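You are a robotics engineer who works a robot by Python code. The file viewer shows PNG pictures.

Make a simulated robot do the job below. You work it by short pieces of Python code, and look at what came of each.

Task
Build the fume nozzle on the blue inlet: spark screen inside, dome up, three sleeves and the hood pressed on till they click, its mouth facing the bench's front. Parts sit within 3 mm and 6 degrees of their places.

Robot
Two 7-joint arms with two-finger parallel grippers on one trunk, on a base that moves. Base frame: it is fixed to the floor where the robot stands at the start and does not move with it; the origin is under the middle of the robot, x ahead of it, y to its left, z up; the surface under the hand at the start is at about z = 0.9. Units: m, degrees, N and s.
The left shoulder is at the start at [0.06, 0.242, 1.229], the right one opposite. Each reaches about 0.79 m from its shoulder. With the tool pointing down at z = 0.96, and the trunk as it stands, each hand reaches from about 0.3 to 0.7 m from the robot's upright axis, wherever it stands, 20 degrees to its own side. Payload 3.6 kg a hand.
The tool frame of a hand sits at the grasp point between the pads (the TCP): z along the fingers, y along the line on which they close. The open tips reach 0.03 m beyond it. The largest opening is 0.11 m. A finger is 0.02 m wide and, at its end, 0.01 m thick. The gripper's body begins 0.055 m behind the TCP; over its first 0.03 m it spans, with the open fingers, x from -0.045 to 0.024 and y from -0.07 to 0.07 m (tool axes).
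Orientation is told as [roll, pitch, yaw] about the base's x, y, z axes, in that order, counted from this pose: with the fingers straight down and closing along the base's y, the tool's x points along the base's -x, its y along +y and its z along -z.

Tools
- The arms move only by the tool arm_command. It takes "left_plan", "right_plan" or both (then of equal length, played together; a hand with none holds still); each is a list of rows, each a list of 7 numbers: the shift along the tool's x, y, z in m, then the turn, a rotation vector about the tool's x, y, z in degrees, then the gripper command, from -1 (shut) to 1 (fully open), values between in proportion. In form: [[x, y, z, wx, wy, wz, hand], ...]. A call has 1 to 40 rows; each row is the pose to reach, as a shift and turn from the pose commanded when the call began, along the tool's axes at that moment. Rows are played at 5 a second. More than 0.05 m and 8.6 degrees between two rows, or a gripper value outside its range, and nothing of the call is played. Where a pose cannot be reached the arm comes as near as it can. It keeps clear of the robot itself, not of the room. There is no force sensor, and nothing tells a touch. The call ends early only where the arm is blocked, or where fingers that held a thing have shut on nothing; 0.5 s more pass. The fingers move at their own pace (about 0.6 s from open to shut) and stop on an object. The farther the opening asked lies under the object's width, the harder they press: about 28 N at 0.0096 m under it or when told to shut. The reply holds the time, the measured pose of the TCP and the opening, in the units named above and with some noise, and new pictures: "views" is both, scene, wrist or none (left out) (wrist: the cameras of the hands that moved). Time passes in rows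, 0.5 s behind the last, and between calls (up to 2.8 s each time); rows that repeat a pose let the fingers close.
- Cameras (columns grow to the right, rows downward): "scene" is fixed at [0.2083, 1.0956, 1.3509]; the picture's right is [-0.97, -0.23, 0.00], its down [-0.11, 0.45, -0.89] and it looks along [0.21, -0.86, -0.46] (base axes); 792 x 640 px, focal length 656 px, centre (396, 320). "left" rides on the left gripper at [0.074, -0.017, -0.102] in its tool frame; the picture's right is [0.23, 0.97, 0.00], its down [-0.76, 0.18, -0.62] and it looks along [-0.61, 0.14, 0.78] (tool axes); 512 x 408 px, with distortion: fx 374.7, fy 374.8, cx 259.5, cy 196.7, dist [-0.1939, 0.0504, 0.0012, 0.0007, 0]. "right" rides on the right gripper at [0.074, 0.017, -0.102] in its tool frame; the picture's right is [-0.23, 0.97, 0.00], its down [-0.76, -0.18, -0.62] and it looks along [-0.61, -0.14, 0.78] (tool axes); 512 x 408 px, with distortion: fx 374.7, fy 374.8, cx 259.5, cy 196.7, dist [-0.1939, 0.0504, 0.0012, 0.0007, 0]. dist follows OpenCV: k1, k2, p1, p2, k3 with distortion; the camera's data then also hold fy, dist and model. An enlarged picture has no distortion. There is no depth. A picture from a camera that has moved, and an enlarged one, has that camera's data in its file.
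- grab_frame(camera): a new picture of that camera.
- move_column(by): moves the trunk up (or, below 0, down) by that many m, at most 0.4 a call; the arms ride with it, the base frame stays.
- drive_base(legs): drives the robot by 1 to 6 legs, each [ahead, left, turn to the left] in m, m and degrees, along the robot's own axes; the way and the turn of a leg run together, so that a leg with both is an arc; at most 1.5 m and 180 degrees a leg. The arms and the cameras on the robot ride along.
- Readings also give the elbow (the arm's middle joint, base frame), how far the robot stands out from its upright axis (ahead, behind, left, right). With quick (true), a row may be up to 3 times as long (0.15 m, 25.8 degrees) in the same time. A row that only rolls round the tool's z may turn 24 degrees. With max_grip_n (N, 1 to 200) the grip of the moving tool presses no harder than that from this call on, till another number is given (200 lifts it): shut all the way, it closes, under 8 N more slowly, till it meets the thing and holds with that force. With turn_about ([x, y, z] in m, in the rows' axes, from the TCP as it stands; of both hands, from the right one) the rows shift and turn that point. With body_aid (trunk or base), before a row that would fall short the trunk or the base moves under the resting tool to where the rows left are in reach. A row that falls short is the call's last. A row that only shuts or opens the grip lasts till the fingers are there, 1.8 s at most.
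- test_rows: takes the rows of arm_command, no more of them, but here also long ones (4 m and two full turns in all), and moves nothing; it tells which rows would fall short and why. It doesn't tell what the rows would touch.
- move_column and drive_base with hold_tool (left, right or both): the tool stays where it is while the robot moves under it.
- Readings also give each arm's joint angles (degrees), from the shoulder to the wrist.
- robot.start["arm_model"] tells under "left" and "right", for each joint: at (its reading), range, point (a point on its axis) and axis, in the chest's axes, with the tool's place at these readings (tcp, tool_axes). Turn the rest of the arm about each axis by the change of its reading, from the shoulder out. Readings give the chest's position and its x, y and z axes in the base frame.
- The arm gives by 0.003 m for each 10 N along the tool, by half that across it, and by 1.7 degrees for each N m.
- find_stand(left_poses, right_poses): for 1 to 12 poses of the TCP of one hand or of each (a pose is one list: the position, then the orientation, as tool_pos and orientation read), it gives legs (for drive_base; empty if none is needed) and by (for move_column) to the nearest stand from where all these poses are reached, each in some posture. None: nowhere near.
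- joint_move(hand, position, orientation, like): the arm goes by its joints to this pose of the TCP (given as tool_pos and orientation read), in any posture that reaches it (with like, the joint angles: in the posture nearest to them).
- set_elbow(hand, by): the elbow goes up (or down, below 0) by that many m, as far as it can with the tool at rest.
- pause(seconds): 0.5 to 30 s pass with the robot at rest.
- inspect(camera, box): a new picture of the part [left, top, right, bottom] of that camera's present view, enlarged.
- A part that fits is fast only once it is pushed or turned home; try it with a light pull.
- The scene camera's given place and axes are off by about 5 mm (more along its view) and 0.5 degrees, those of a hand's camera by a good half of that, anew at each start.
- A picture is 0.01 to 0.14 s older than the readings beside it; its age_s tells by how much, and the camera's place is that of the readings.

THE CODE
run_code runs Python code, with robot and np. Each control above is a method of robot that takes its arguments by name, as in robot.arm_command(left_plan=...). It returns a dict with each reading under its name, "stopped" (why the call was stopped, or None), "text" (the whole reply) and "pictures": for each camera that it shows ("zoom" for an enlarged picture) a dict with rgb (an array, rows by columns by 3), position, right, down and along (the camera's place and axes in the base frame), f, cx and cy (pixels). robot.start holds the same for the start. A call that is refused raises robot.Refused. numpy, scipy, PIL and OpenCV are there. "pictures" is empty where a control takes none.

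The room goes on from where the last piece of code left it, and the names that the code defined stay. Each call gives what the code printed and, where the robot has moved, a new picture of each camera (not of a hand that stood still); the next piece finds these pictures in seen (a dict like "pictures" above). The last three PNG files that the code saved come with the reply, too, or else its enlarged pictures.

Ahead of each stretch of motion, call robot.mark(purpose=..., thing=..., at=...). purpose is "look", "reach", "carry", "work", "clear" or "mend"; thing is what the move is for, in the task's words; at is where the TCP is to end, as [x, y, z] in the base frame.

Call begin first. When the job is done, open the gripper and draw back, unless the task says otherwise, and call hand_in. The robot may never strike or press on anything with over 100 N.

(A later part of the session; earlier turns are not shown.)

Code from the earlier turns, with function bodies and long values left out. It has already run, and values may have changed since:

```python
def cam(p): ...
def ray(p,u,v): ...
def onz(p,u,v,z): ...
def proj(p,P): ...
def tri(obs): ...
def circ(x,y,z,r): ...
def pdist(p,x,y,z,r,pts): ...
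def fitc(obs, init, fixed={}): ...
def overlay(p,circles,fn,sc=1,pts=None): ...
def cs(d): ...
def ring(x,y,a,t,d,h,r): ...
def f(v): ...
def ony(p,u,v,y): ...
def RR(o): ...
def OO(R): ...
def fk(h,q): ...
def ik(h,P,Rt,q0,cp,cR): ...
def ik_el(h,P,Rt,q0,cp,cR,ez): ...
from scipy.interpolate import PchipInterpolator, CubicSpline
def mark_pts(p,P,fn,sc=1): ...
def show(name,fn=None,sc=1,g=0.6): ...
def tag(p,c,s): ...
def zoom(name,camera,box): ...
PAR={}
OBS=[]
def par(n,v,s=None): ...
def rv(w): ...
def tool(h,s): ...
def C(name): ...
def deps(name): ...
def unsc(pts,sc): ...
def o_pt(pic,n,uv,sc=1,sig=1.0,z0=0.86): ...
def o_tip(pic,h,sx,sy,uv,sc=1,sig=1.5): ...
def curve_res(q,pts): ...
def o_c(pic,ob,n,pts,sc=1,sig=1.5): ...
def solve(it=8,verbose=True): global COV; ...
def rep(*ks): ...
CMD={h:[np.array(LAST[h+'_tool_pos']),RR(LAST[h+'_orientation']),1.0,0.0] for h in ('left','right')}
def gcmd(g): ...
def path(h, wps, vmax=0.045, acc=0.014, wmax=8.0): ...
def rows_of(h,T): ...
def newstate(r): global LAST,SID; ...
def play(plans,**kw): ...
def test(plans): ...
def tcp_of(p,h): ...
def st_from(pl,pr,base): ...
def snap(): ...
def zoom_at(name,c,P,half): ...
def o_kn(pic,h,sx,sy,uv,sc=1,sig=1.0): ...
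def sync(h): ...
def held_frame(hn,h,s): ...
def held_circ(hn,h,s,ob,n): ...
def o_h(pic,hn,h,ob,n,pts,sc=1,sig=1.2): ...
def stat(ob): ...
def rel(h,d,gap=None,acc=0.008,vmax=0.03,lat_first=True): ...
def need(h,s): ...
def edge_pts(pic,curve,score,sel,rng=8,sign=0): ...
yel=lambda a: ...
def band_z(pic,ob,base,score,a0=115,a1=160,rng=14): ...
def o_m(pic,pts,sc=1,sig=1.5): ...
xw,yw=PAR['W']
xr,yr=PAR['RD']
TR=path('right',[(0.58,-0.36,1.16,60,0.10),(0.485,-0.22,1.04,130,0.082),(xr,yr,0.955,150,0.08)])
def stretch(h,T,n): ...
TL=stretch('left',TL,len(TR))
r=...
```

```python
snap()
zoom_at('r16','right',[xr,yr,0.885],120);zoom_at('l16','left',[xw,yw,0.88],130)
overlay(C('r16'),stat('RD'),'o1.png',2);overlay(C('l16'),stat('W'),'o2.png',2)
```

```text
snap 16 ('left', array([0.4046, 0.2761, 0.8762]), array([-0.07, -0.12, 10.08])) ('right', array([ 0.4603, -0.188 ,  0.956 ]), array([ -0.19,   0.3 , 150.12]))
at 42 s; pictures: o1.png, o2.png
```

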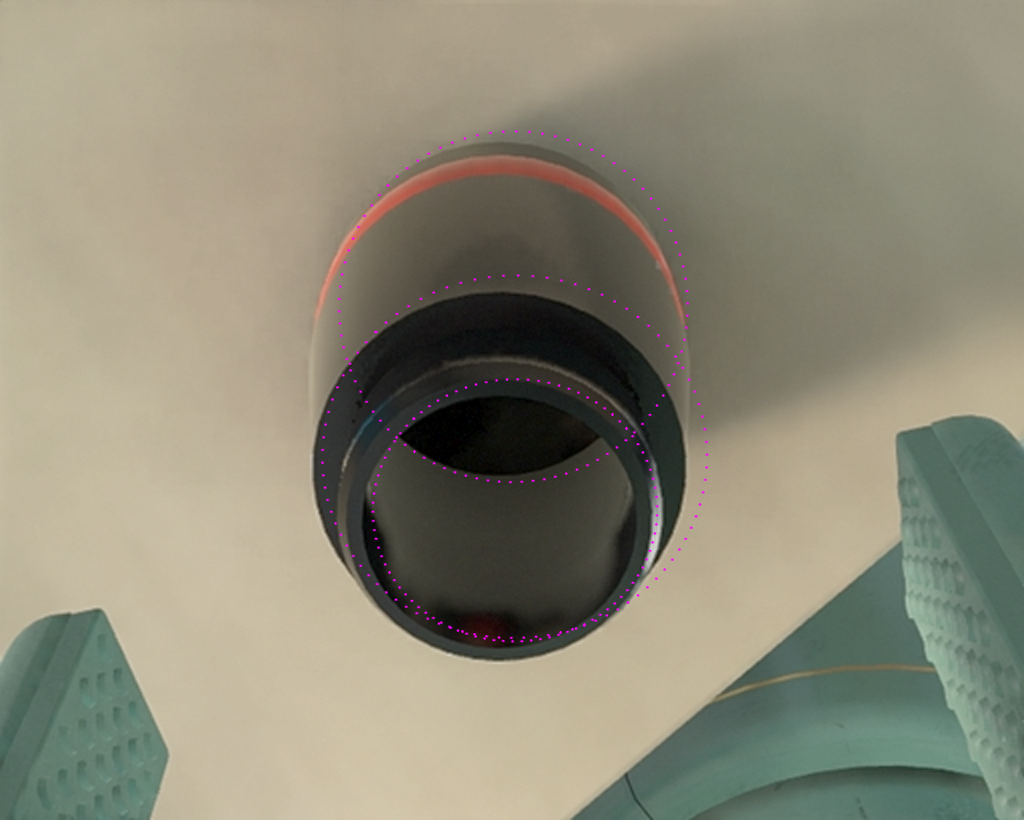

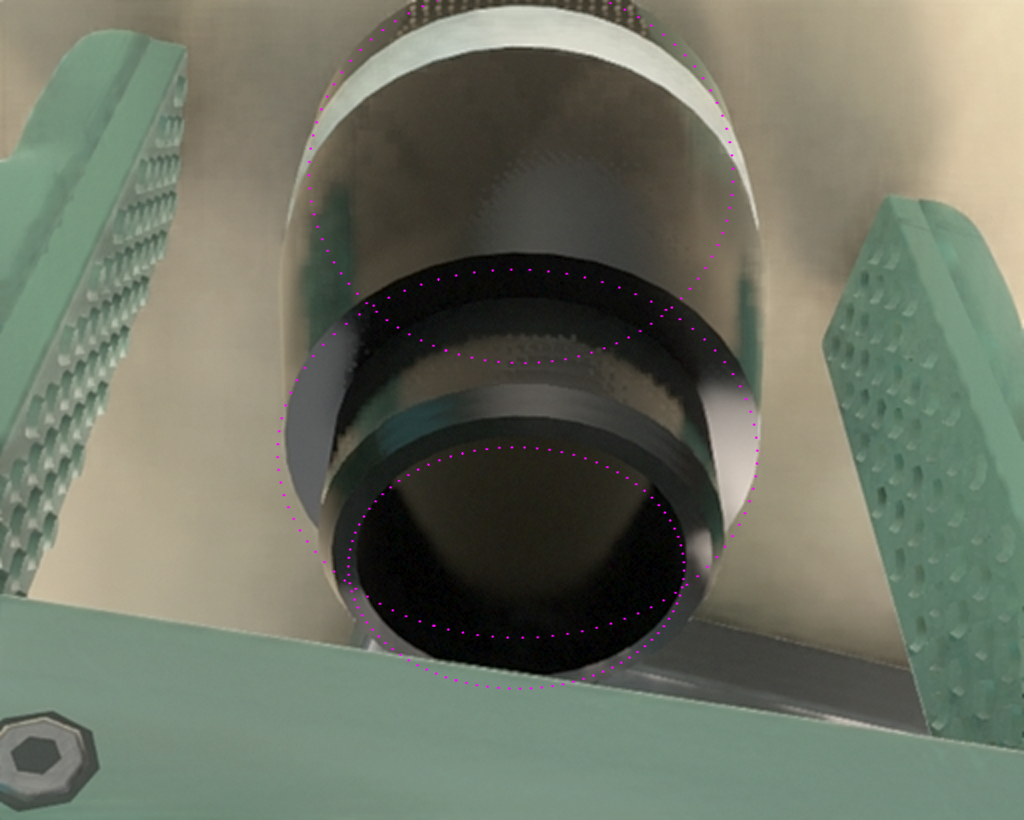

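```python
o_c('r16','RD','in',[(500,395),(363,520),(636,520),(500,646),(402,433),(600,436),(402,608),(598,607)],2)
o_c('r16','RD','sh',[(500,292),(313,470),(686,470),(370,340),(630,340)],2)
o_c('r16','RD','b',[(500,142),(420,162),(580,162)],2)
for ob,rr in (('RD',.0264),('W',.023)):
    for n,z in (('b1',.849),('b2',.858)): par(f'{ob}_{n}_z',[z],.01);par(f'{ob}_{n}_r',[rr],.0003)
o_c('r16','RD','b1',[(500,156)],2);o_c('r16','RD','b2',[(500,175),(400,204),(600,204)],2)
o_c('s_red','RD','b1',[(390,439),(340,433),(440,434)]);o_c('s_red','RD','b2',[(390,410),(340,404),(440,405)])
o_c('s_white','W','b1',[(420,468),(360,457),(480,459)]);o_c('s_white','W','b2',[(420,430),(360,420),(480,421)])
o_c('l16','W','sh',[(525,253),(285,430),(760,430),(380,291),(670,291)],2);o_c('l16','W','in',[(522,436),(357,555),(687,555)],2)
o_c('l16','W','b1',[(525,7),(420,30),(630,30)],2);o_c('l16','W','b2',[(525,47),(400,79),(650,79)],2)
o_tip('r16','right',1,-1,(102,607),2);o_tip('r16','right',-1,-1,(169,755),2);o_tip('r16','right',1,1,(895,432),2)
solve();rep('RD','W','c');print(tool('right',16)[0],tool('left',16)[0])
sync('right')
CMD['right'][1]=RR([-0.15,0.25,150.1])
xr,yr=PAR['RD']
TR=path('right',[(xr,yr,0.925,150,0.08),(xr,yr,0.877,150,0.08)]);TR=np.vstack([TR,[xr,yr,0.877,150,0]])
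PL=CMD['left'][0];TL=[[*PL,10,0.07]]*(len(TR)-1)+[[*PL,10,0]]
r=test({'right':TR})
if 'every row is in reach' in r: r=play({'left':TL,'right':TR},max_grip_n=200)
```

```text
bad: [('s_in2:INin', [-1.7, 1.8, -0.2, 1.4, 1.0, -0.1, 0.8, 3.2])]
c_scene [-0.0025  0.0054 -0.0063  0.0017 -0.0038 -0.0002] +- [0.8 0.9 1.3 0.7 0.7 1. ]
c_left [ 0.      0.0007  0.0022 -0.0021 -0.0017  0.0012] +- [0.3 0.4 0.5 1.4 1.4 0.9]
c_right [-0.0007  0.0016 -0.0049  0.0024 -0.0063  0.0041] +- [0.5 0.5 0.6 2.8 2.7 1.4]
W [0.4059 0.2759] +- [0.3 0.5]
W_in_z [0.8999] +- [0.6]
W_in_r [0.0125] +- [0.1]
W_sh_z [0.8875] +- [0.6]
W_sh_r [0.0196] +- [0.1]
W_b_r [0.0229] +- [0.2]
RD [ 0.4605 -0.1884] +- [0.4 0.8]
RD_in_z [0.9077] +- [0.6]
RD_in_r [0.0159] +- [0.1]
RD_sh_z [0.895] +- [0.7]
RD_sh_r [0.023] +- [0.2]
RD_b_r [0.0262] +- [0.2]
RD_b1_z [0.8491] +- [0.7]
RD_b1_r [0.0264] +- [0.3]
RD_b2_z [0.8582] +- [0.7]
RD_b2_r [0.0263] +- [0.2]
W_b1_z [0.8488] +- [0.7]
W_b1_r [0.0229] +- [0.2]
W_b2_z [0.8578] +- [0.7]
W_b2_r [0.0229] +- [0.2]
[ 0.46007753 -0.18905408  0.95628422] [0.40532342 0.27606778 0.87674446]
every row is in reach
17 t 44.8 left [0.4046, 0.2772, 0.8759] [0.1, 0.0, 10.0] gap 0.0447 err mm [-1.4  1.5 -1.1] [44.1, 74.3, -93.1, 119.1, 66.3, -65.3, 86.2] stopped None
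17 t 44.8 right [0.4611, -0.1895, 0.8758] [0.1, -0.1, 150.1] gap 0.0521 err mm [ 0.6 -1.1 -1.2] [59.3, 31.9, -103.5, 109.1, -153.9, 86.3, 91.7] stopped None
at 45 s; pictures: scene, right, left
```

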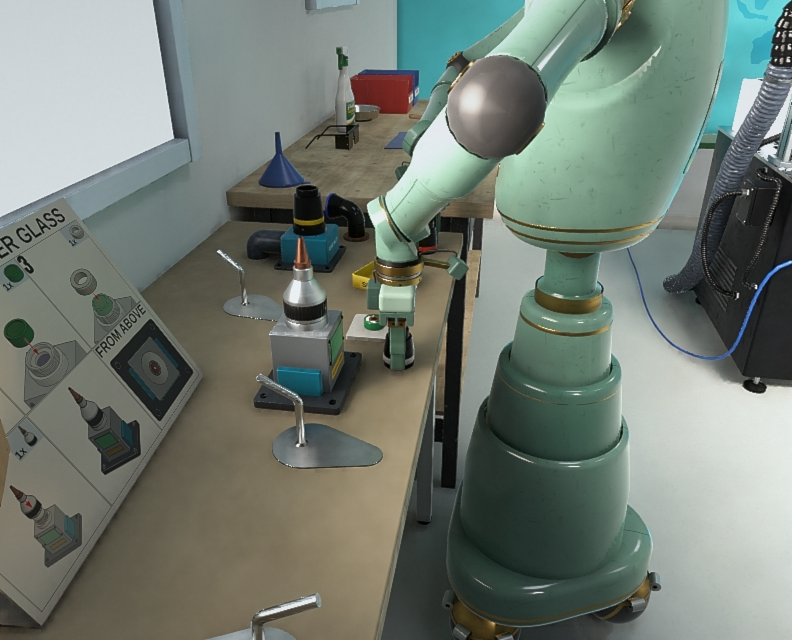

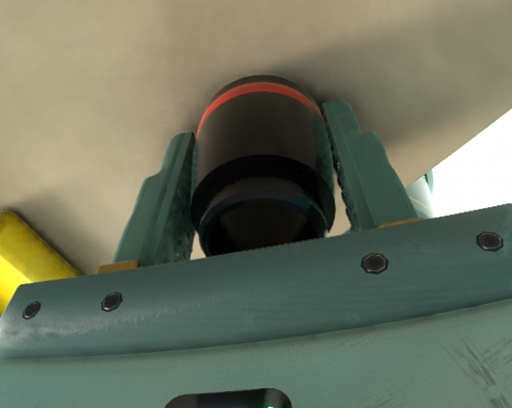

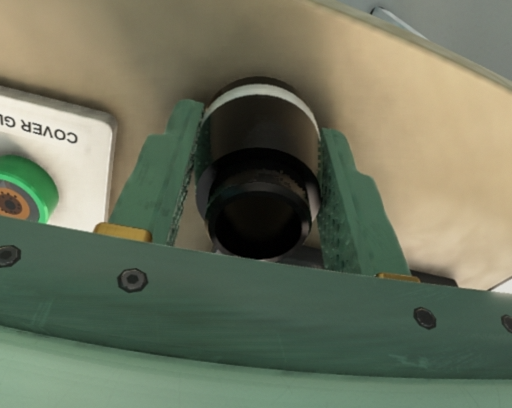

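```python
x,y=PAR['Y2']
T=path('right',[(0.468,-0.186,0.95,153,0),(0.55,-0.15,1.05,168,0),(0.65,-0.104,1.07,182,0),(x,y,1.038,185,0)],vmax=0.04)
r=test({'right':T})
if 'every row is in reach' in r:
    robot.mark(purpose='carry',thing='red sleeve',at=[float(x),float(y),1.013])
    r=play({'right':T})
```

```text
every row is in reach
18 t 47.7 right [0.68, -0.0911, 1.0372] [-0.1, -0.1, -175.3] gap 0.0521 err mm [ 0.6 -0.7 -0.8] [85.3, 4.7, -98.2, 61.5, -120.7, 94.3, 24.6] stopped None
at 48 s; pictures: scene, right
```

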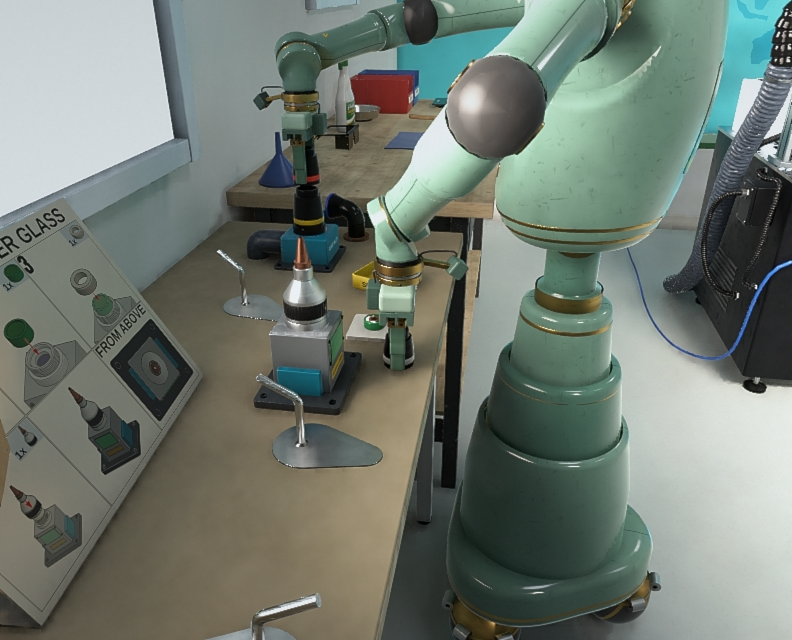

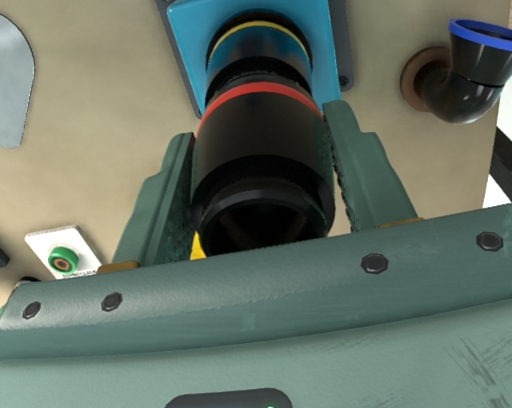

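```python
snap()
zoom('r18','right',[140,0,400,208]);zoom('s18','scene',[260,135,350,208])
par('hR',[0,0,0.035,0,0],[.003,.001,.002,.005,.01])
show('r18',sc=2,g=.45);show('s18',g=.55)
```

```text
snap 18 ('left', array([0.4051, 0.2766, 0.876 ]), array([-0.1 , -0.11, 10.08])) ('right', array([ 0.6804, -0.0886,  1.0366]), array([-1.1000e-01, -5.0000e-02, -1.7543e+02]))
at 48 s; pictures: r18.png, s18.png
```

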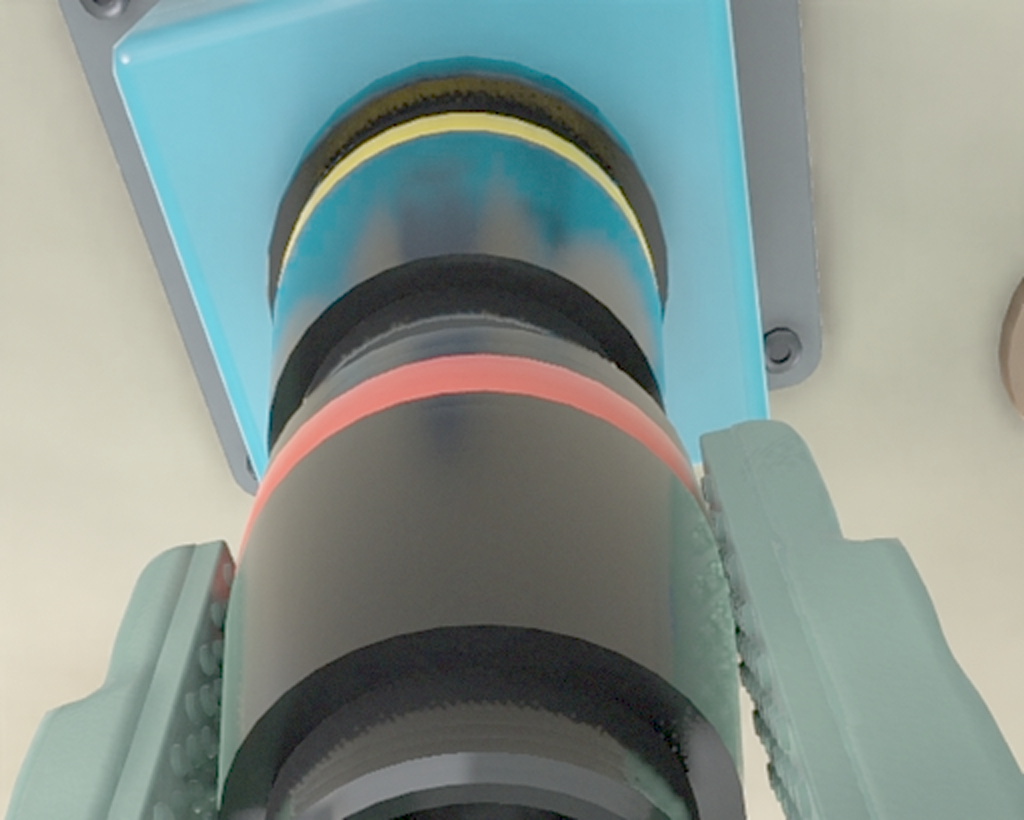

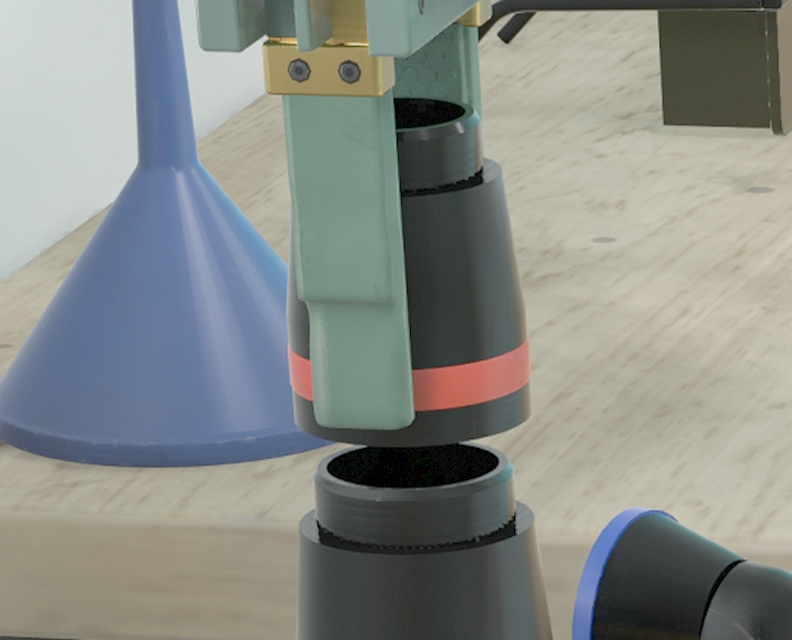

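```python
zoom('r18h','right',[372,5,512,135])
o_h('r18','hR','right','RD','b1',[(480,354),(380,375),(300,432),(590,376),(660,425)],2)
o_h('r18','hR','right','RD','b2',[(480,391),(380,411),(300,462),(590,412),(660,459)],2)
o_h('r18','hR','right','RD','sh',[(480,625),(350,654),(260,722),(620,655),(710,725),(222,805),(746,812)],2)
o_h('s18','hR','right','RD','b',[(294,420),(400,446),(530,412),(480,437),(330,440)])
o_h('s18','hR','right','RD','b1',[(420,411),(480,403)]);o_h('s18','hR','right','RD','b2',[(420,369),(480,361)])
o_h('s18','hR','right','RD','sh',[(410,196),(501,171)])
o_c('r18','Y2','sh',[(470,254),(370,280),(300,340),(269,430),(570,279),(635,340),(664,410)],2)
o_c('s18','Y2','sh',[(299,524),(534,516),(415,554)]);o_c('s18','Y2','in',[(327,466),(500,462),(414,488)])
o_c('r18','IN','sh',[(268,290),(669,280),(468,72)],2);o_c('r18','IN','b',[(468,56)],2);o_pt('r18','iC',(783,351),2)
o_kn('s18','right',1,-1,(299,70));o_kn('s18','right',-1,-1,(349,71))
solve();print(PAR['hR'],PAR['Y2'],PAR['Y2_sh_z'],held_frame('hR','right',18),tool('right',18)[0],CMD['right'][0])
cc=stat('Y2')+[held_circ('hR','right',18,'RD',n) for n in ('b','sh','b1','b2')]
overlay(C('r18'),cc,'o1.png',2);overlay(C('r18h'),stat('D')+stat('H')+[ring(*PAR['H'],*PAR['Hm'])],'o2.png',2)
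```

```text
bad: [('s_in2:INin', [-1.6, 1.8, -0.3, 1.5, 1.1, -0.1, 0.8, 3.2])]
[-0.00118239  0.00033541  0.03584894 -0.00318024  0.00188739] [ 0.67935729 -0.08994549] [0.97760091] (array([ 0.67934001, -0.09136958,  1.00168792]), array([[-9.96835555e-01,  7.94904827e-02,  3.72927694e-04],
       [-7.94894130e-02, -9.96833015e-01,  2.31787309e-03],
       [ 5.55995488e-04,  2.28089450e-03,  9.99997244e-01]])) [ 0.68058187 -0.09096642  1.03753415] [ 0.67939929 -0.09043255  1.038     ]
at 48 s; pictures: o1.png, o2.png
```

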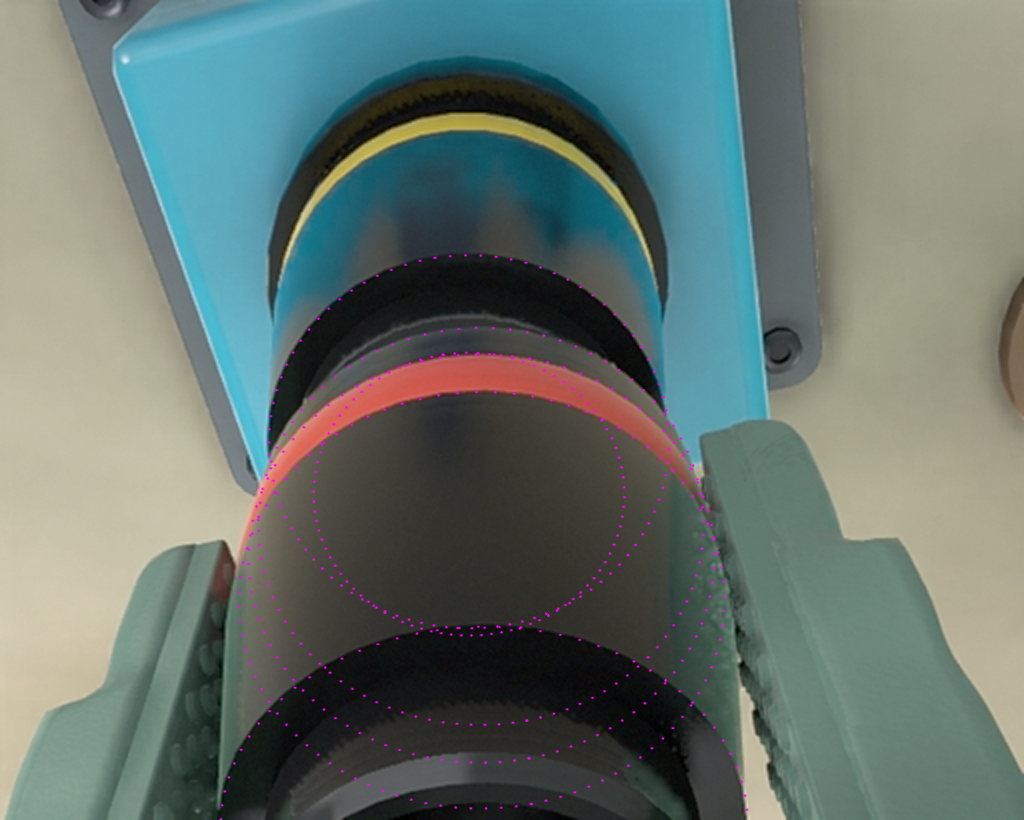

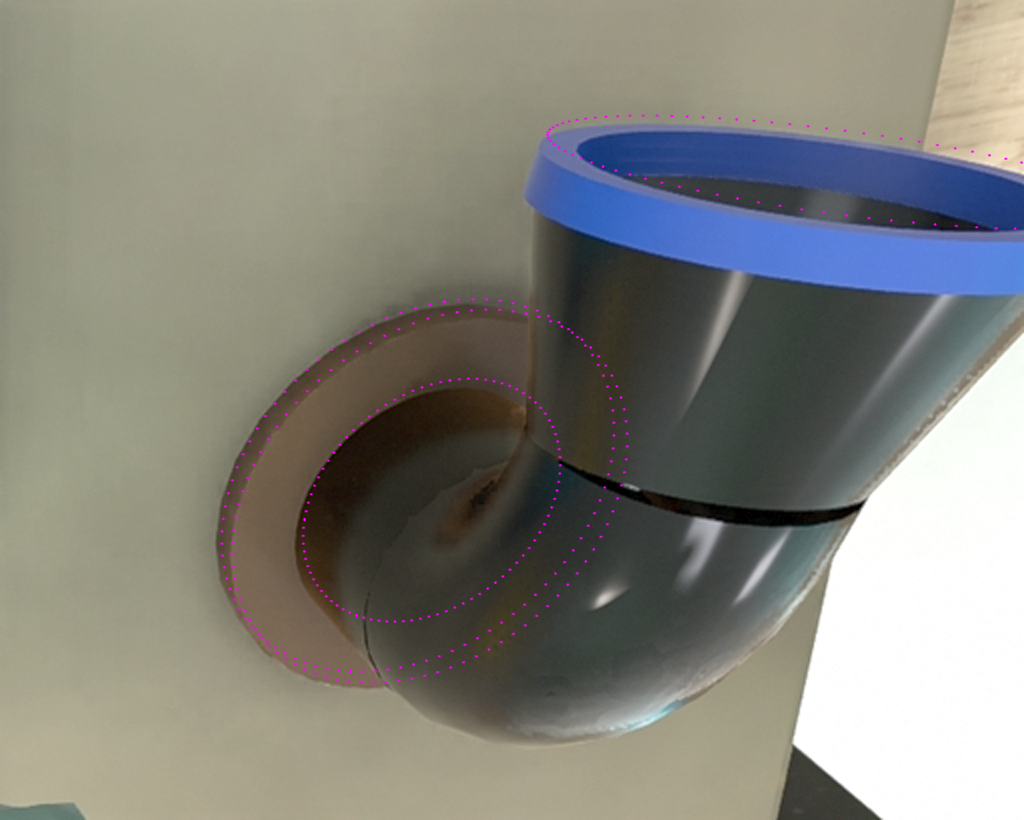

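```python
c=held_frame('hR','right',18)[0]
P=CMD['right'][0]+np.r_[PAR['Y2'],PAR['Y2_sh_z']]-c;yaw=CMD['right'][3];SEAT=P.copy();print(SEAT)
r=play({'right':[[*(P+[0,0,dz]),yaw,0] for dz in (0.020,0.015,0.011,0.008,0.006)]})
if r['right_tool_pos'][2]-CMD['right'][0][2]<0.0015:
    robot.mark(purpose='work',thing='red sleeve',at=[float(v) for v in P])
    r=play({'right':[[*(P+[0,0,dz]),yaw,0] for dz in (0.003,0,-0.003,-0.006,-0.008)]})
snap();zoom('sR','scene',[270,155,340,211]);show('sR',g=.55)
red=lambda a:2*a[...,0]-a[...,1]-a[...,2]
print(band_z('sR','RD',PAR['Y2_sh_z'][0],red,125,165,20))
```

```text
[ 0.67941657 -0.08900846  1.01391299]
19 t 49.4 right [0.6796, -0.0898, 1.0188] [-0.1, -0.1, -175.3] gap 0.0521 err mm [ 0.2 -0.8 -1.1] [83.3, 4.0, -98.5, 59.9, -121.2, 92.4, 24.8] stopped None
20 t 50.6 right [0.6806, -0.0886, 1.0134] [-0.2, 0.0, -175.4] gap 0.0521 err mm [1.2 0.4 7.5] [82.6, 3.4, -98.6, 58.5, -121.2, 91.7, 24.4] stopped None
snap 20 ('left', array([0.405 , 0.2758, 0.8775]), array([-0.21, -0.19,  9.94])) ('right', array([ 0.6805, -0.0878,  1.0136]), array([-2.500e-01,  8.000e-02, -1.754e+02]))
[0.27, 0.14]
at 51 s; pictures: scene, right, sR.png
```

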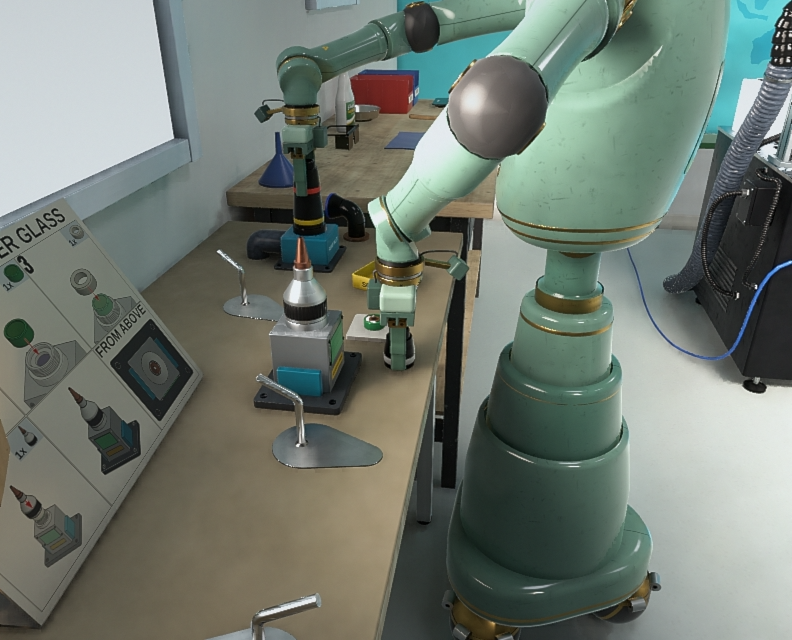

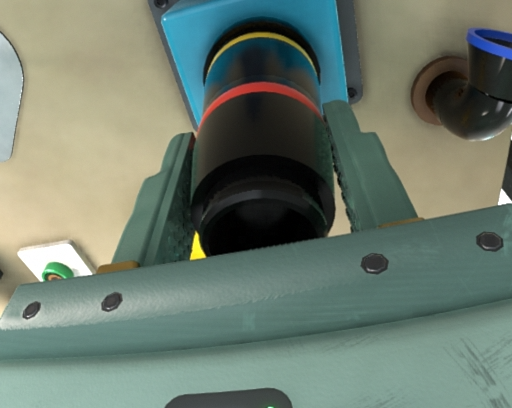

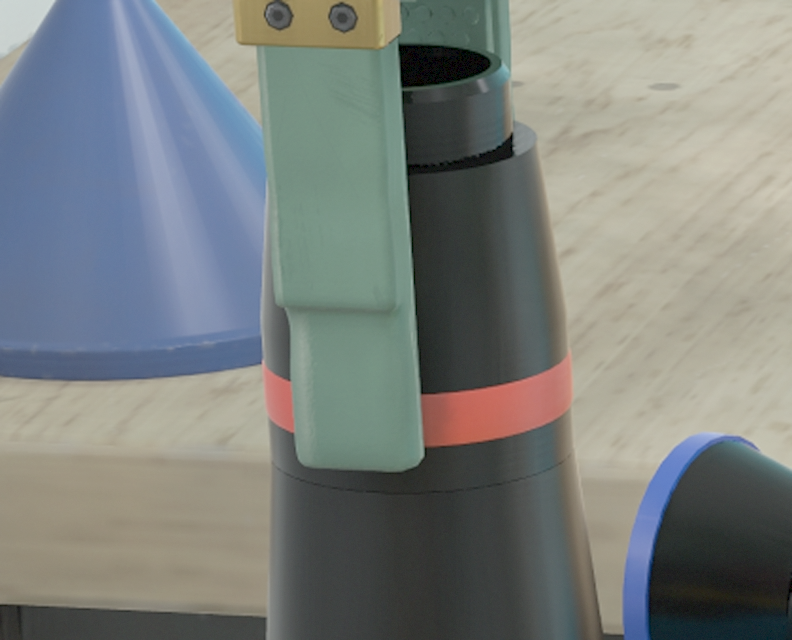

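```python
r=play({'right':[[*(P+[0,0,dz]),yaw,0] for dz in (-0.004,0.001,0.003)]})
snap();zoom('sR2','scene',[270,155,340,211]);show('sR2',g=.55)
print(band_z('sR2','RD',PAR['Y2_sh_z'][0],red,125,165,22))
o_c('r18h','H','s',[(296,540),(320,470),(380,412),(450,388),(500,394)],2)
o_c('r18h','D','b',[(216,540),(270,410),(370,328),(470,304)],2)
o_m('r18h',[(541,143),(650,124),(800,132),(950,155),(700,205),(850,228),(980,238)],2)
solve();rep('H','Hm','D');print(np.degrees(PAR['Hm'][:2]))
E=np.array([onz(C(k),u,v,PAR['zb'][0]) for k,u,v in [('s_red',664,312),('s_white',770,0),('s_white',637,638),('s_yel',712,638),('s_yel',790,220)]]);print(E,np.degrees(np.arctan(-np.polyfit(E[:,1],E[:,0],1)[0])))
d=PAR['iA']-PAR['iB'];print(np.degrees(np.arctan2(d[1],d[0])));d=PAR['iB']-PAR['iC'];print(np.degrees(np.arctan2(d[1],d[0]))-90)
```

```text
21 t 51.6 right [0.6807, -0.0887, 1.0134] [-0.2, 0.0, -175.3] gap 0.0521 err mm [ 1.3  0.3 -3.5] [82.8, 3.8, -98.7, 59.4, -121.2, 91.7, 24.9] stopped None
snap 21 ('left', array([0.4059, 0.2778, 0.8757]), array([-0.07, -0.05, 10.02])) ('right', array([ 0.6806, -0.0879,  1.0137]), array([-2.5000e-01,  2.0000e-02, -1.7539e+02]))
[0.34, 0.2]
bad: [('s_in2:INin', [-1.5, 1.8, -0.3, 1.5, 1.1, -0.1, 0.8, 3.2])]
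D [ 0.6248 -0.2346] +- [0.4 0.5]
D_t_z [0.8458] +- [0.6]
D_t_r [0.0297] +- [0.2]
D_b_r [0.0299] +- [0.2]
H [ 0.6251 -0.2346] +- [0.4 0.5]
H_s_z [0.8464] +- [0.6]
H_s_r [0.0193] +- [0.2]
Hm [-0.1907 -0.0067  0.061   0.906   0.0291] +- [6.6 5.  0.3 0.6 0.2]
[-10.92812397  -0.3826657 ]
[[ 0.39623493 -0.31321526  0.84090626]
 [ 0.3709101   0.04244947  0.84090626]
 [ 0.34731642  0.33921595  0.84090626]
 [ 0.31912277  0.71769384  0.84090626]
 [ 0.33434955  0.56687482  0.84090626]] 4.2054951045221225
4.932566581913035
4.217194770179191
at 52 s; pictures: scene, sR2.png
```

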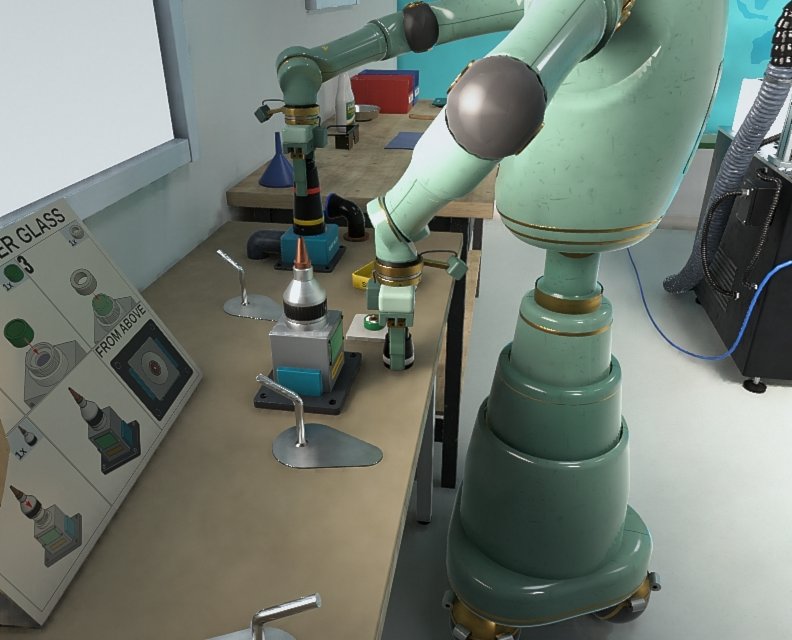

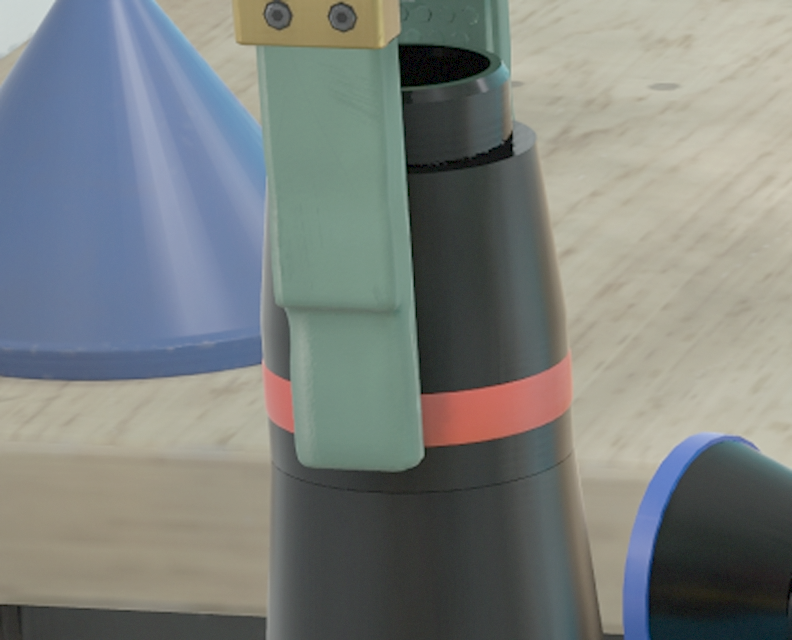

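```python
robot.mark(purpose='clear',thing='red sleeve',at=[float(P[0]),float(P[1]),1.09])
r=play({'right':[[*(P+[0,0,0.001]),yaw,0.078]]*2+[[*(P+[0,0,dz]),yaw,0.078] for dz in (0.013,0.037,0.062,0.076)]})
snap();zoom('r22','right',[150,20,370,196]);zoom('s22','scene',[270,145,340,201])
x,y=PAR['Y2']
TR=path('right',[(0.655,-0.18,1.098,225,0.075),(0.605,-0.32,1.07,320,0.07)])
TL=path('left',[(0.412,0.268,0.95,9,0),(0.475,0.185,1.055,4,0),(0.60,0.02,1.125,-8,0),(x-0.012,y+0.016,1.12,-14,0),(x,y,1.093,-15,0)])
print(len(TL),len(TR));n=max(len(TL),len(TR));TL=stretch('left',TL,n);TR=stretch('right',TR,n)
print(np.linalg.norm(TL[:,:2]-TR[:,:2],axis=1).round(2))
r=test({'left':TL,'right':TR})
if 'every row is in reach' in r:
    robot.mark(purpose='carry',thing='white sleeve',at=[float(x),float(y),1.068])
    r=play({'left':TL,'right':TR})
show('r22',sc=2,g=.45);show('s22',g=.55)
```

```text
22 t 53.2 right [0.6793, -0.0898, 1.0893] [-0.2, 0.0, -175.4] gap 0.0784 err mm [-0.1 -0.8 -0.6] [91.2, 5.9, -97.5, 65.1, -118.4, 98.8, 24.2] stopped None
snap 22 ('left', array([0.4055, 0.2773, 0.8758]), array([-0.05, -0.07, 10.01])) ('right', array([ 0.6783, -0.0875,  1.0891]), array([-2.7000e-01,  8.0000e-02, -1.7544e+02]))
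16 20
[0.46 0.47 0.47 0.48 0.47 0.46 0.44 0.42 0.4  0.38 0.36 0.34 0.32 0.3
 0.29 0.27 0.25 0.24 0.24 0.24]
every row is in reach
23 t 57.7 left [0.6791, -0.0895, 1.0923] [0.2, -0.3, -15.1] gap 0.0445 err mm [-0.2  0.4 -0.7] [81.9, 0.5, -79.9, 60.3, 112.8, -113.9, 80.8] stopped None
23 t 57.7 right [0.6053, -0.3221, 1.0683] [0.1, 0.2, -40.2] gap 0.072 err mm [ 0.3 -2.1 -1.7] [102.5, 47.1, -115.9, 103.7, -111.5, 83.0, -109.1] stopped None
at 58 s; pictures: scene, right, left, r22.png, s22.png
```

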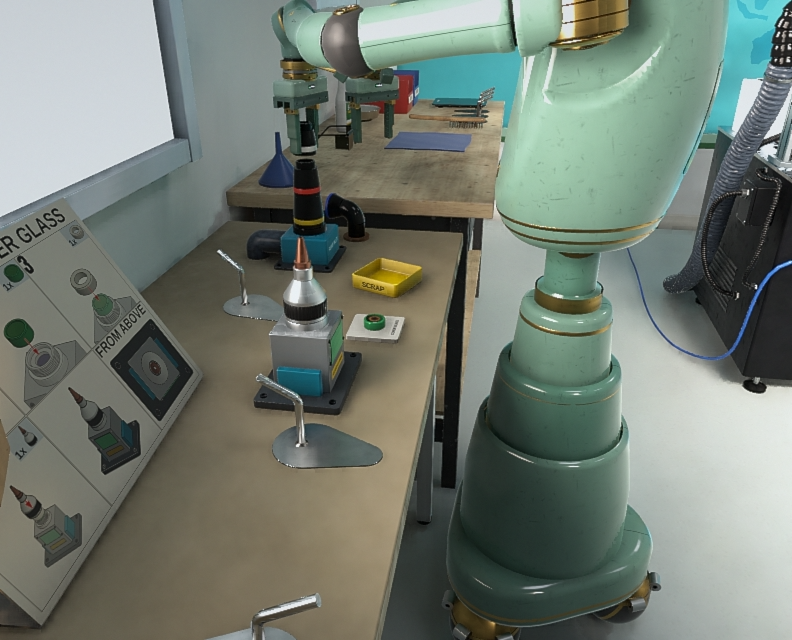

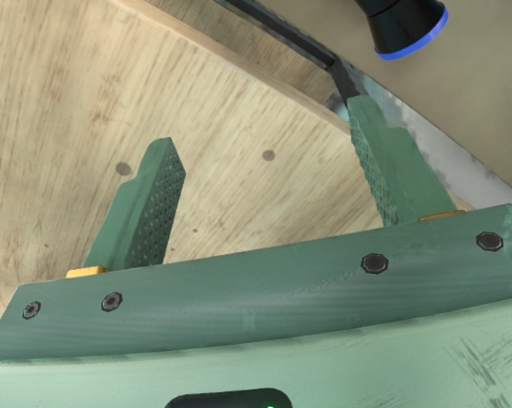

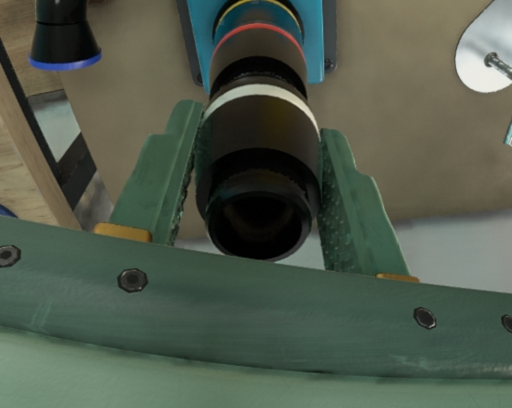

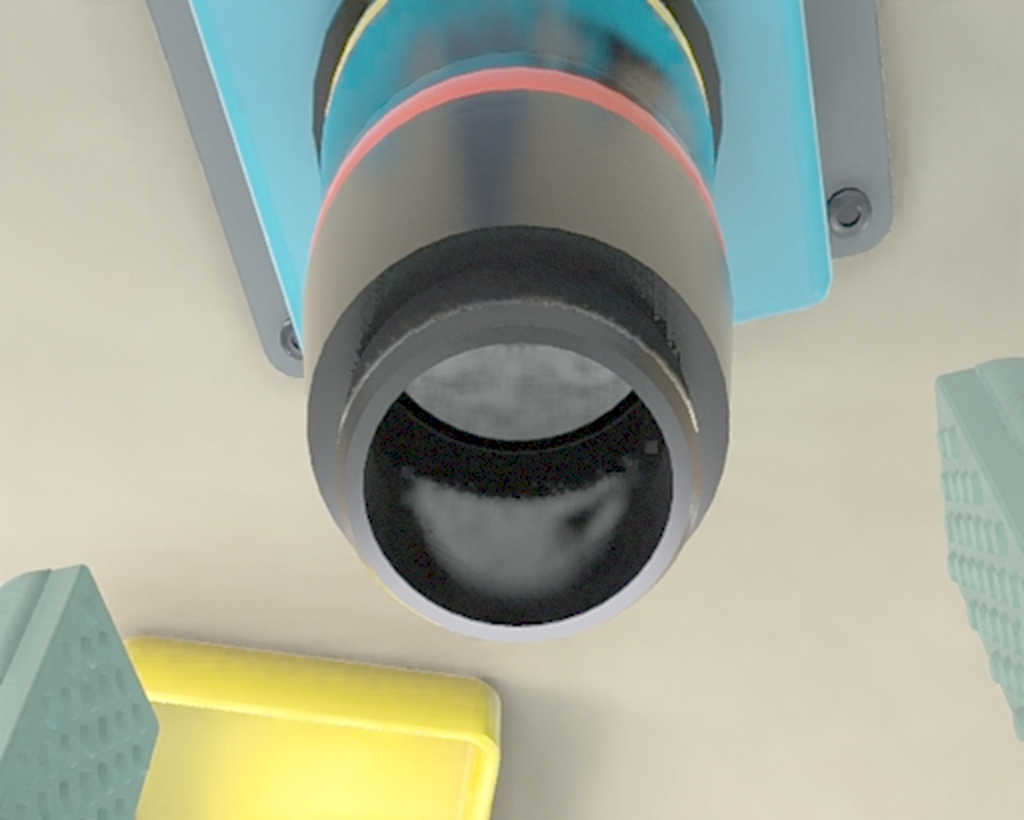

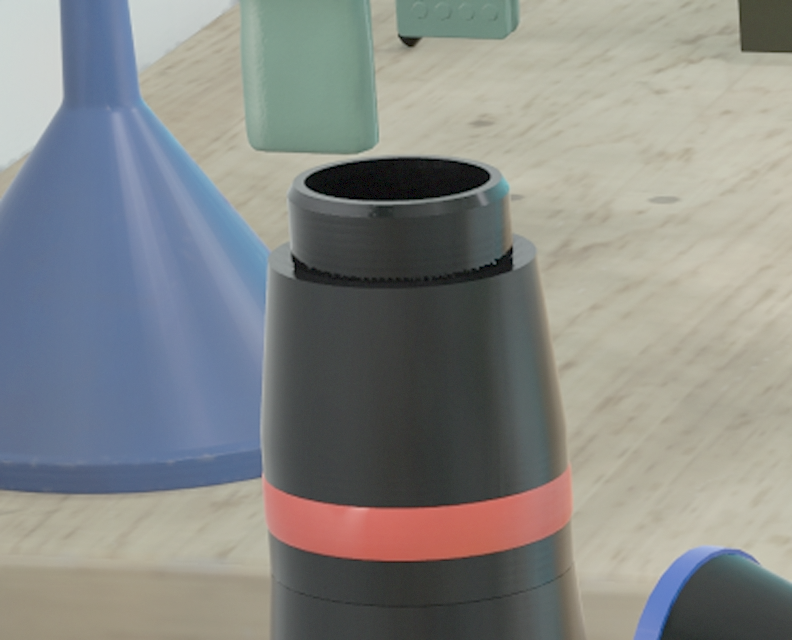

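```python
snap()
zoom('l23','left',[140,0,380,192]);zoom('s23','scene',[260,112,345,181])
par('hW',[0,0,0.035,0,0],[.003,.001,.002,.005,.01])
show('l23',sc=2,g=.45);show('s23',g=.55)
```

```text
snap 23 ('left', array([ 0.6789, -0.0905,  1.0953]), array([ 1.000e-02, -1.400e-01, -1.503e+01])) ('right', array([ 0.6059, -0.3216,  1.0707]), array([-1.000e-02,  3.600e-01, -4.016e+01]))
at 58 s; pictures: l23.png, s23.png
```

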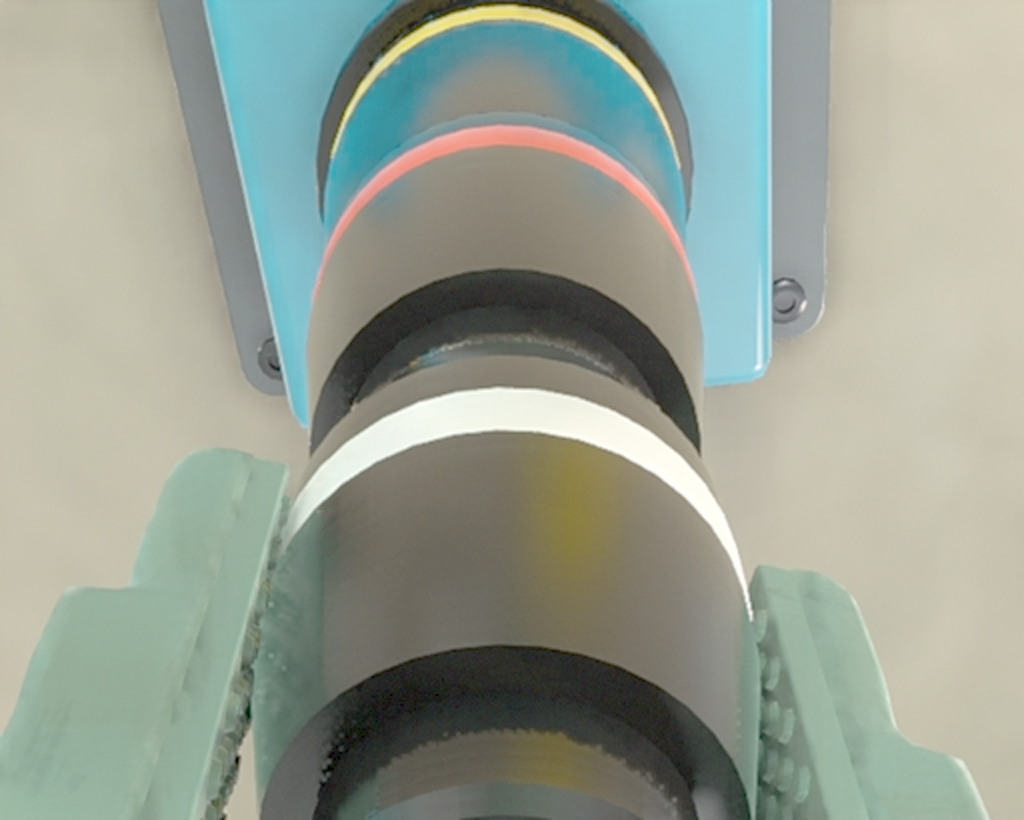

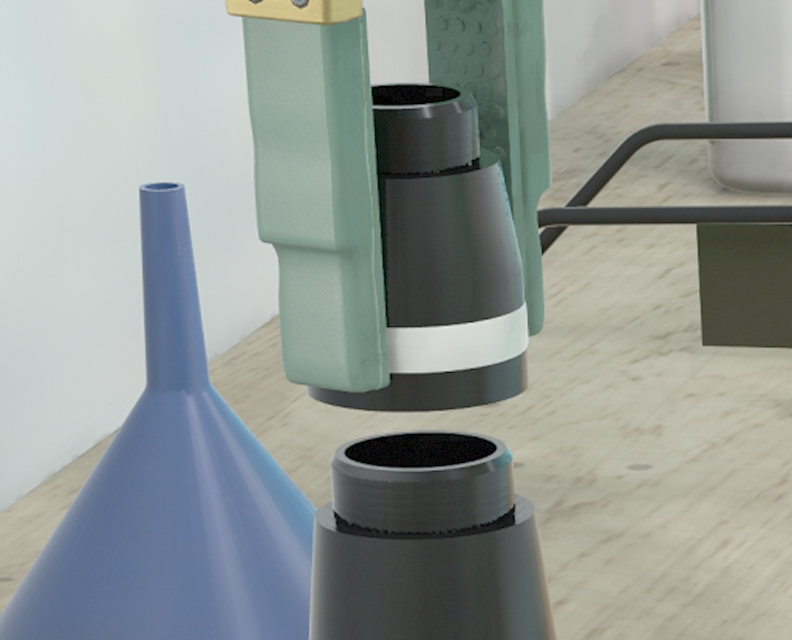

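```python
par('R2',PAR['Y2'],.01);par('R2_in_z',[1.0445],.01);par('R2_in_r',[.0159],.001);par('R2_sh_z',[1.032],.01);par('R2_sh_r',[.023],.0002)
o_c('r22','R2','in',[(518,343),(363,483),(674,483),(518,626),(402,391),(636,391)],2);o_c('r22','R2','sh',[(518,225),(307,425),(730,420),(370,288),(665,285)],2)
o_pt('r22','iC',(849,213),2)
o_c('s22','R2','in',[(305,181),(491,177),(398,159),(398,200)]);o_c('s22','R2','sh',[(269,260),(537,251),(403,289)])
o_c('s23','R2','in',[(345,452),(497,448),(421,434),(421,467)]);o_c('s23','R2','sh',[(315,516),(534,509),(425,540)])
o_c('l23','R2','sh',[(508,269),(410,296),(340,362),(310,445),(610,298),(672,358),(700,440)],2);o_pt('l23','iA',(786,303),2)
o_h('l23','hW','left','W','b1',[(505,387),(400,412),(330,461),(610,411),(680,458)],2)
o_h('l23','hW','left','W','b2',[(505,431),(400,454),(330,498),(610,452),(680,495)],2)
o_h('l23','hW','left','W','sh',[(505,645),(380,672),(300,733),(260,812),(640,676),(715,735),(753,810)],2)
o_h('s23','hW','left','W','b',[(308,393),(418,411),(528,386),(360,408),(480,405)])
o_h('s23','hW','left','W','b1',[(418,373),(480,367)]);o_h('s23','hW','left','W','b2',[(418,327),(480,320)]);o_h('s23','hW','left','W','sh',[(410,178),(501,160)])
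solve();print(PAR['hW'],PAR['R2'],PAR['Y2'],PAR['IN'],PAR['R2_sh_z'],held_frame('hW','left',23),tool('left',23)[0],CMD['left'][0])
```

```text
bad: [('s_in2:INin', [-1.5, 1.8, -0.3, 1.5, 1.1, -0.1, 0.8, 3.2])]
[-3.82696652e-04  3.21983744e-05  3.60223569e-02 -7.70449177e-04
  1.13667334e-04] [ 0.67905082 -0.08948946] [ 0.6792386  -0.08974401] [ 0.67897365 -0.08992943] [1.03183432] (array([ 0.67875527, -0.08951521,  1.05842686]), array([[ 9.65813735e-01,  2.59218878e-01, -3.06632418e-03],
       [-2.59222762e-01,  9.65817104e-01, -9.38490515e-04],
       [ 2.71823388e-03,  1.70126805e-03,  9.99994858e-01]])) [ 0.67827009 -0.08945305  1.09444794] [ 0.67929231 -0.08994332  1.093     ]
at 58 s; pictures: none, as the robot has not moved
```

```python
P=CMD['left'][0]+[0.0003,0,-0.0257];yaw=CMD['left'][3];SEAT=P.copy();print(SEAT)
r=play({'left':[[*(P+[0,0,dz]),yaw,0] for dz in (0.021,0.015,0.011,0.008,0.006)]})
if r['left_tool_pos'][2]-CMD['left'][0][2]<0.002:
    robot.mark(purpose='work',thing='white sleeve',at=[float(v) for v in P])
    r=play({'left':[[*(P+[0,0,dz]),yaw,0] for dz in (0.003,0,-0.003,-0.006,-0.008)]})
snap();zoom('sW','scene',[270,130,340,186]);show('sW',g=.55)
wht=lambda a:a.sum(2)
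print(band_z('sW','W',PAR['R2_sh_z'][0],wht,115,160,20))
```

```text
[ 0.67959231 -0.08994332  1.0673    ]
24 t 58.9 left [0.6782, -0.0893, 1.0741] [0.2, -0.2, -15.1] gap 0.0445 err mm [-1.4  0.6  0.8] [79.9, -0.1, -80.2, 58.8, 110.0, -111.7, 78.8] stopped None
25 t 60.1 left [0.679, -0.0887, 1.067] [0.1, -0.3, -15.0] gap 0.0445 err mm [-0.6  1.2  7.7] [79.1, -0.2, -80.2, 58.2, 108.9, -110.7, 77.9] stopped None
snap 25 ('left', array([ 0.679 , -0.09  ,  1.0684]), array([ -0.05,  -0.23, -14.88])) ('right', array([ 0.6033, -0.3219,  1.0701]), array([  0.13,   0.33, -40.35]))
[0.53, 0.38]
at 60 s; pictures: scene, left, sW.png
```

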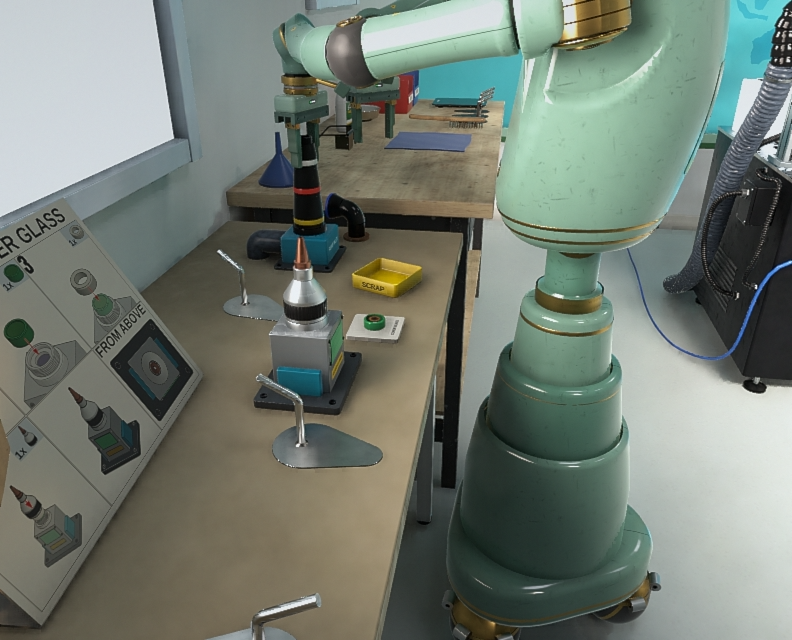

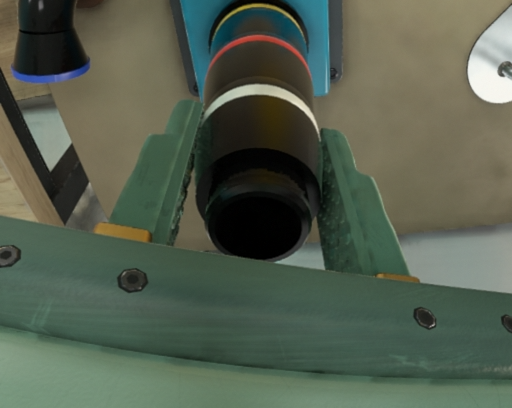

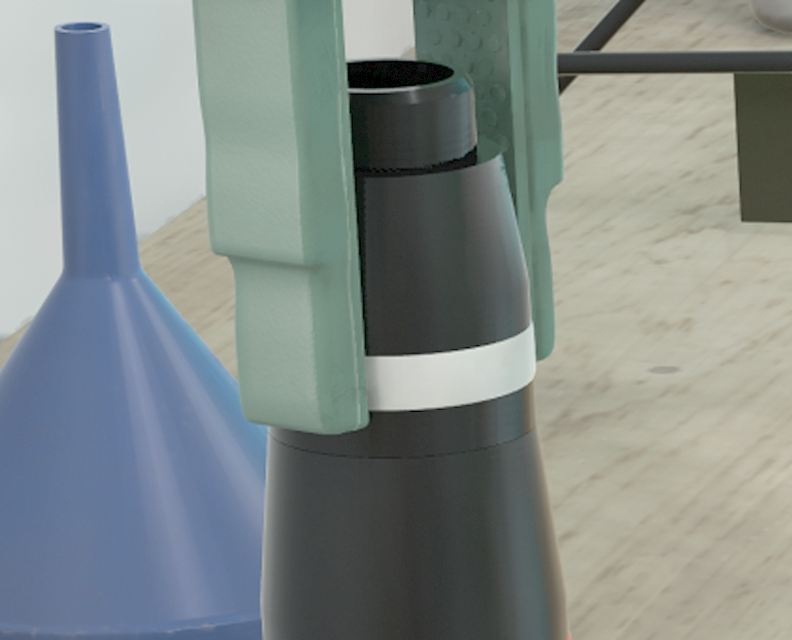

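```python
r=play({'left':[[*(P+[0,0,dz]),yaw,0] for dz in (-0.004,0.001,0.003)]})
snap();zoom('sW2','scene',[270,130,340,186]);show('sW2',g=.55)
print(band_z('sW2','W',PAR['R2_sh_z'][0],wht,115,160,22))
zoom('sG','scene',[260,60,420,190]);show('sG',g=.8)
```

```text
26 t 60.9 left [0.6792, -0.0887, 1.0671] [0.1, -0.2, -15.0] gap 0.0445 err mm [-0.4  1.2 -3.2] [79.2, 0.1, -80.2, 58.8, 109.2, -111.0, 78.4] stopped None
snap 26 ('left', array([ 0.6792, -0.09  ,  1.0686]), array([ -0.08,  -0.12, -14.88])) ('right', array([ 0.6057, -0.3223,  1.0696]), array([  0.09,   0.43, -40.27]))
[0.64, 0.48]
at 61 s; pictures: scene, sW2.png, sG.png
```

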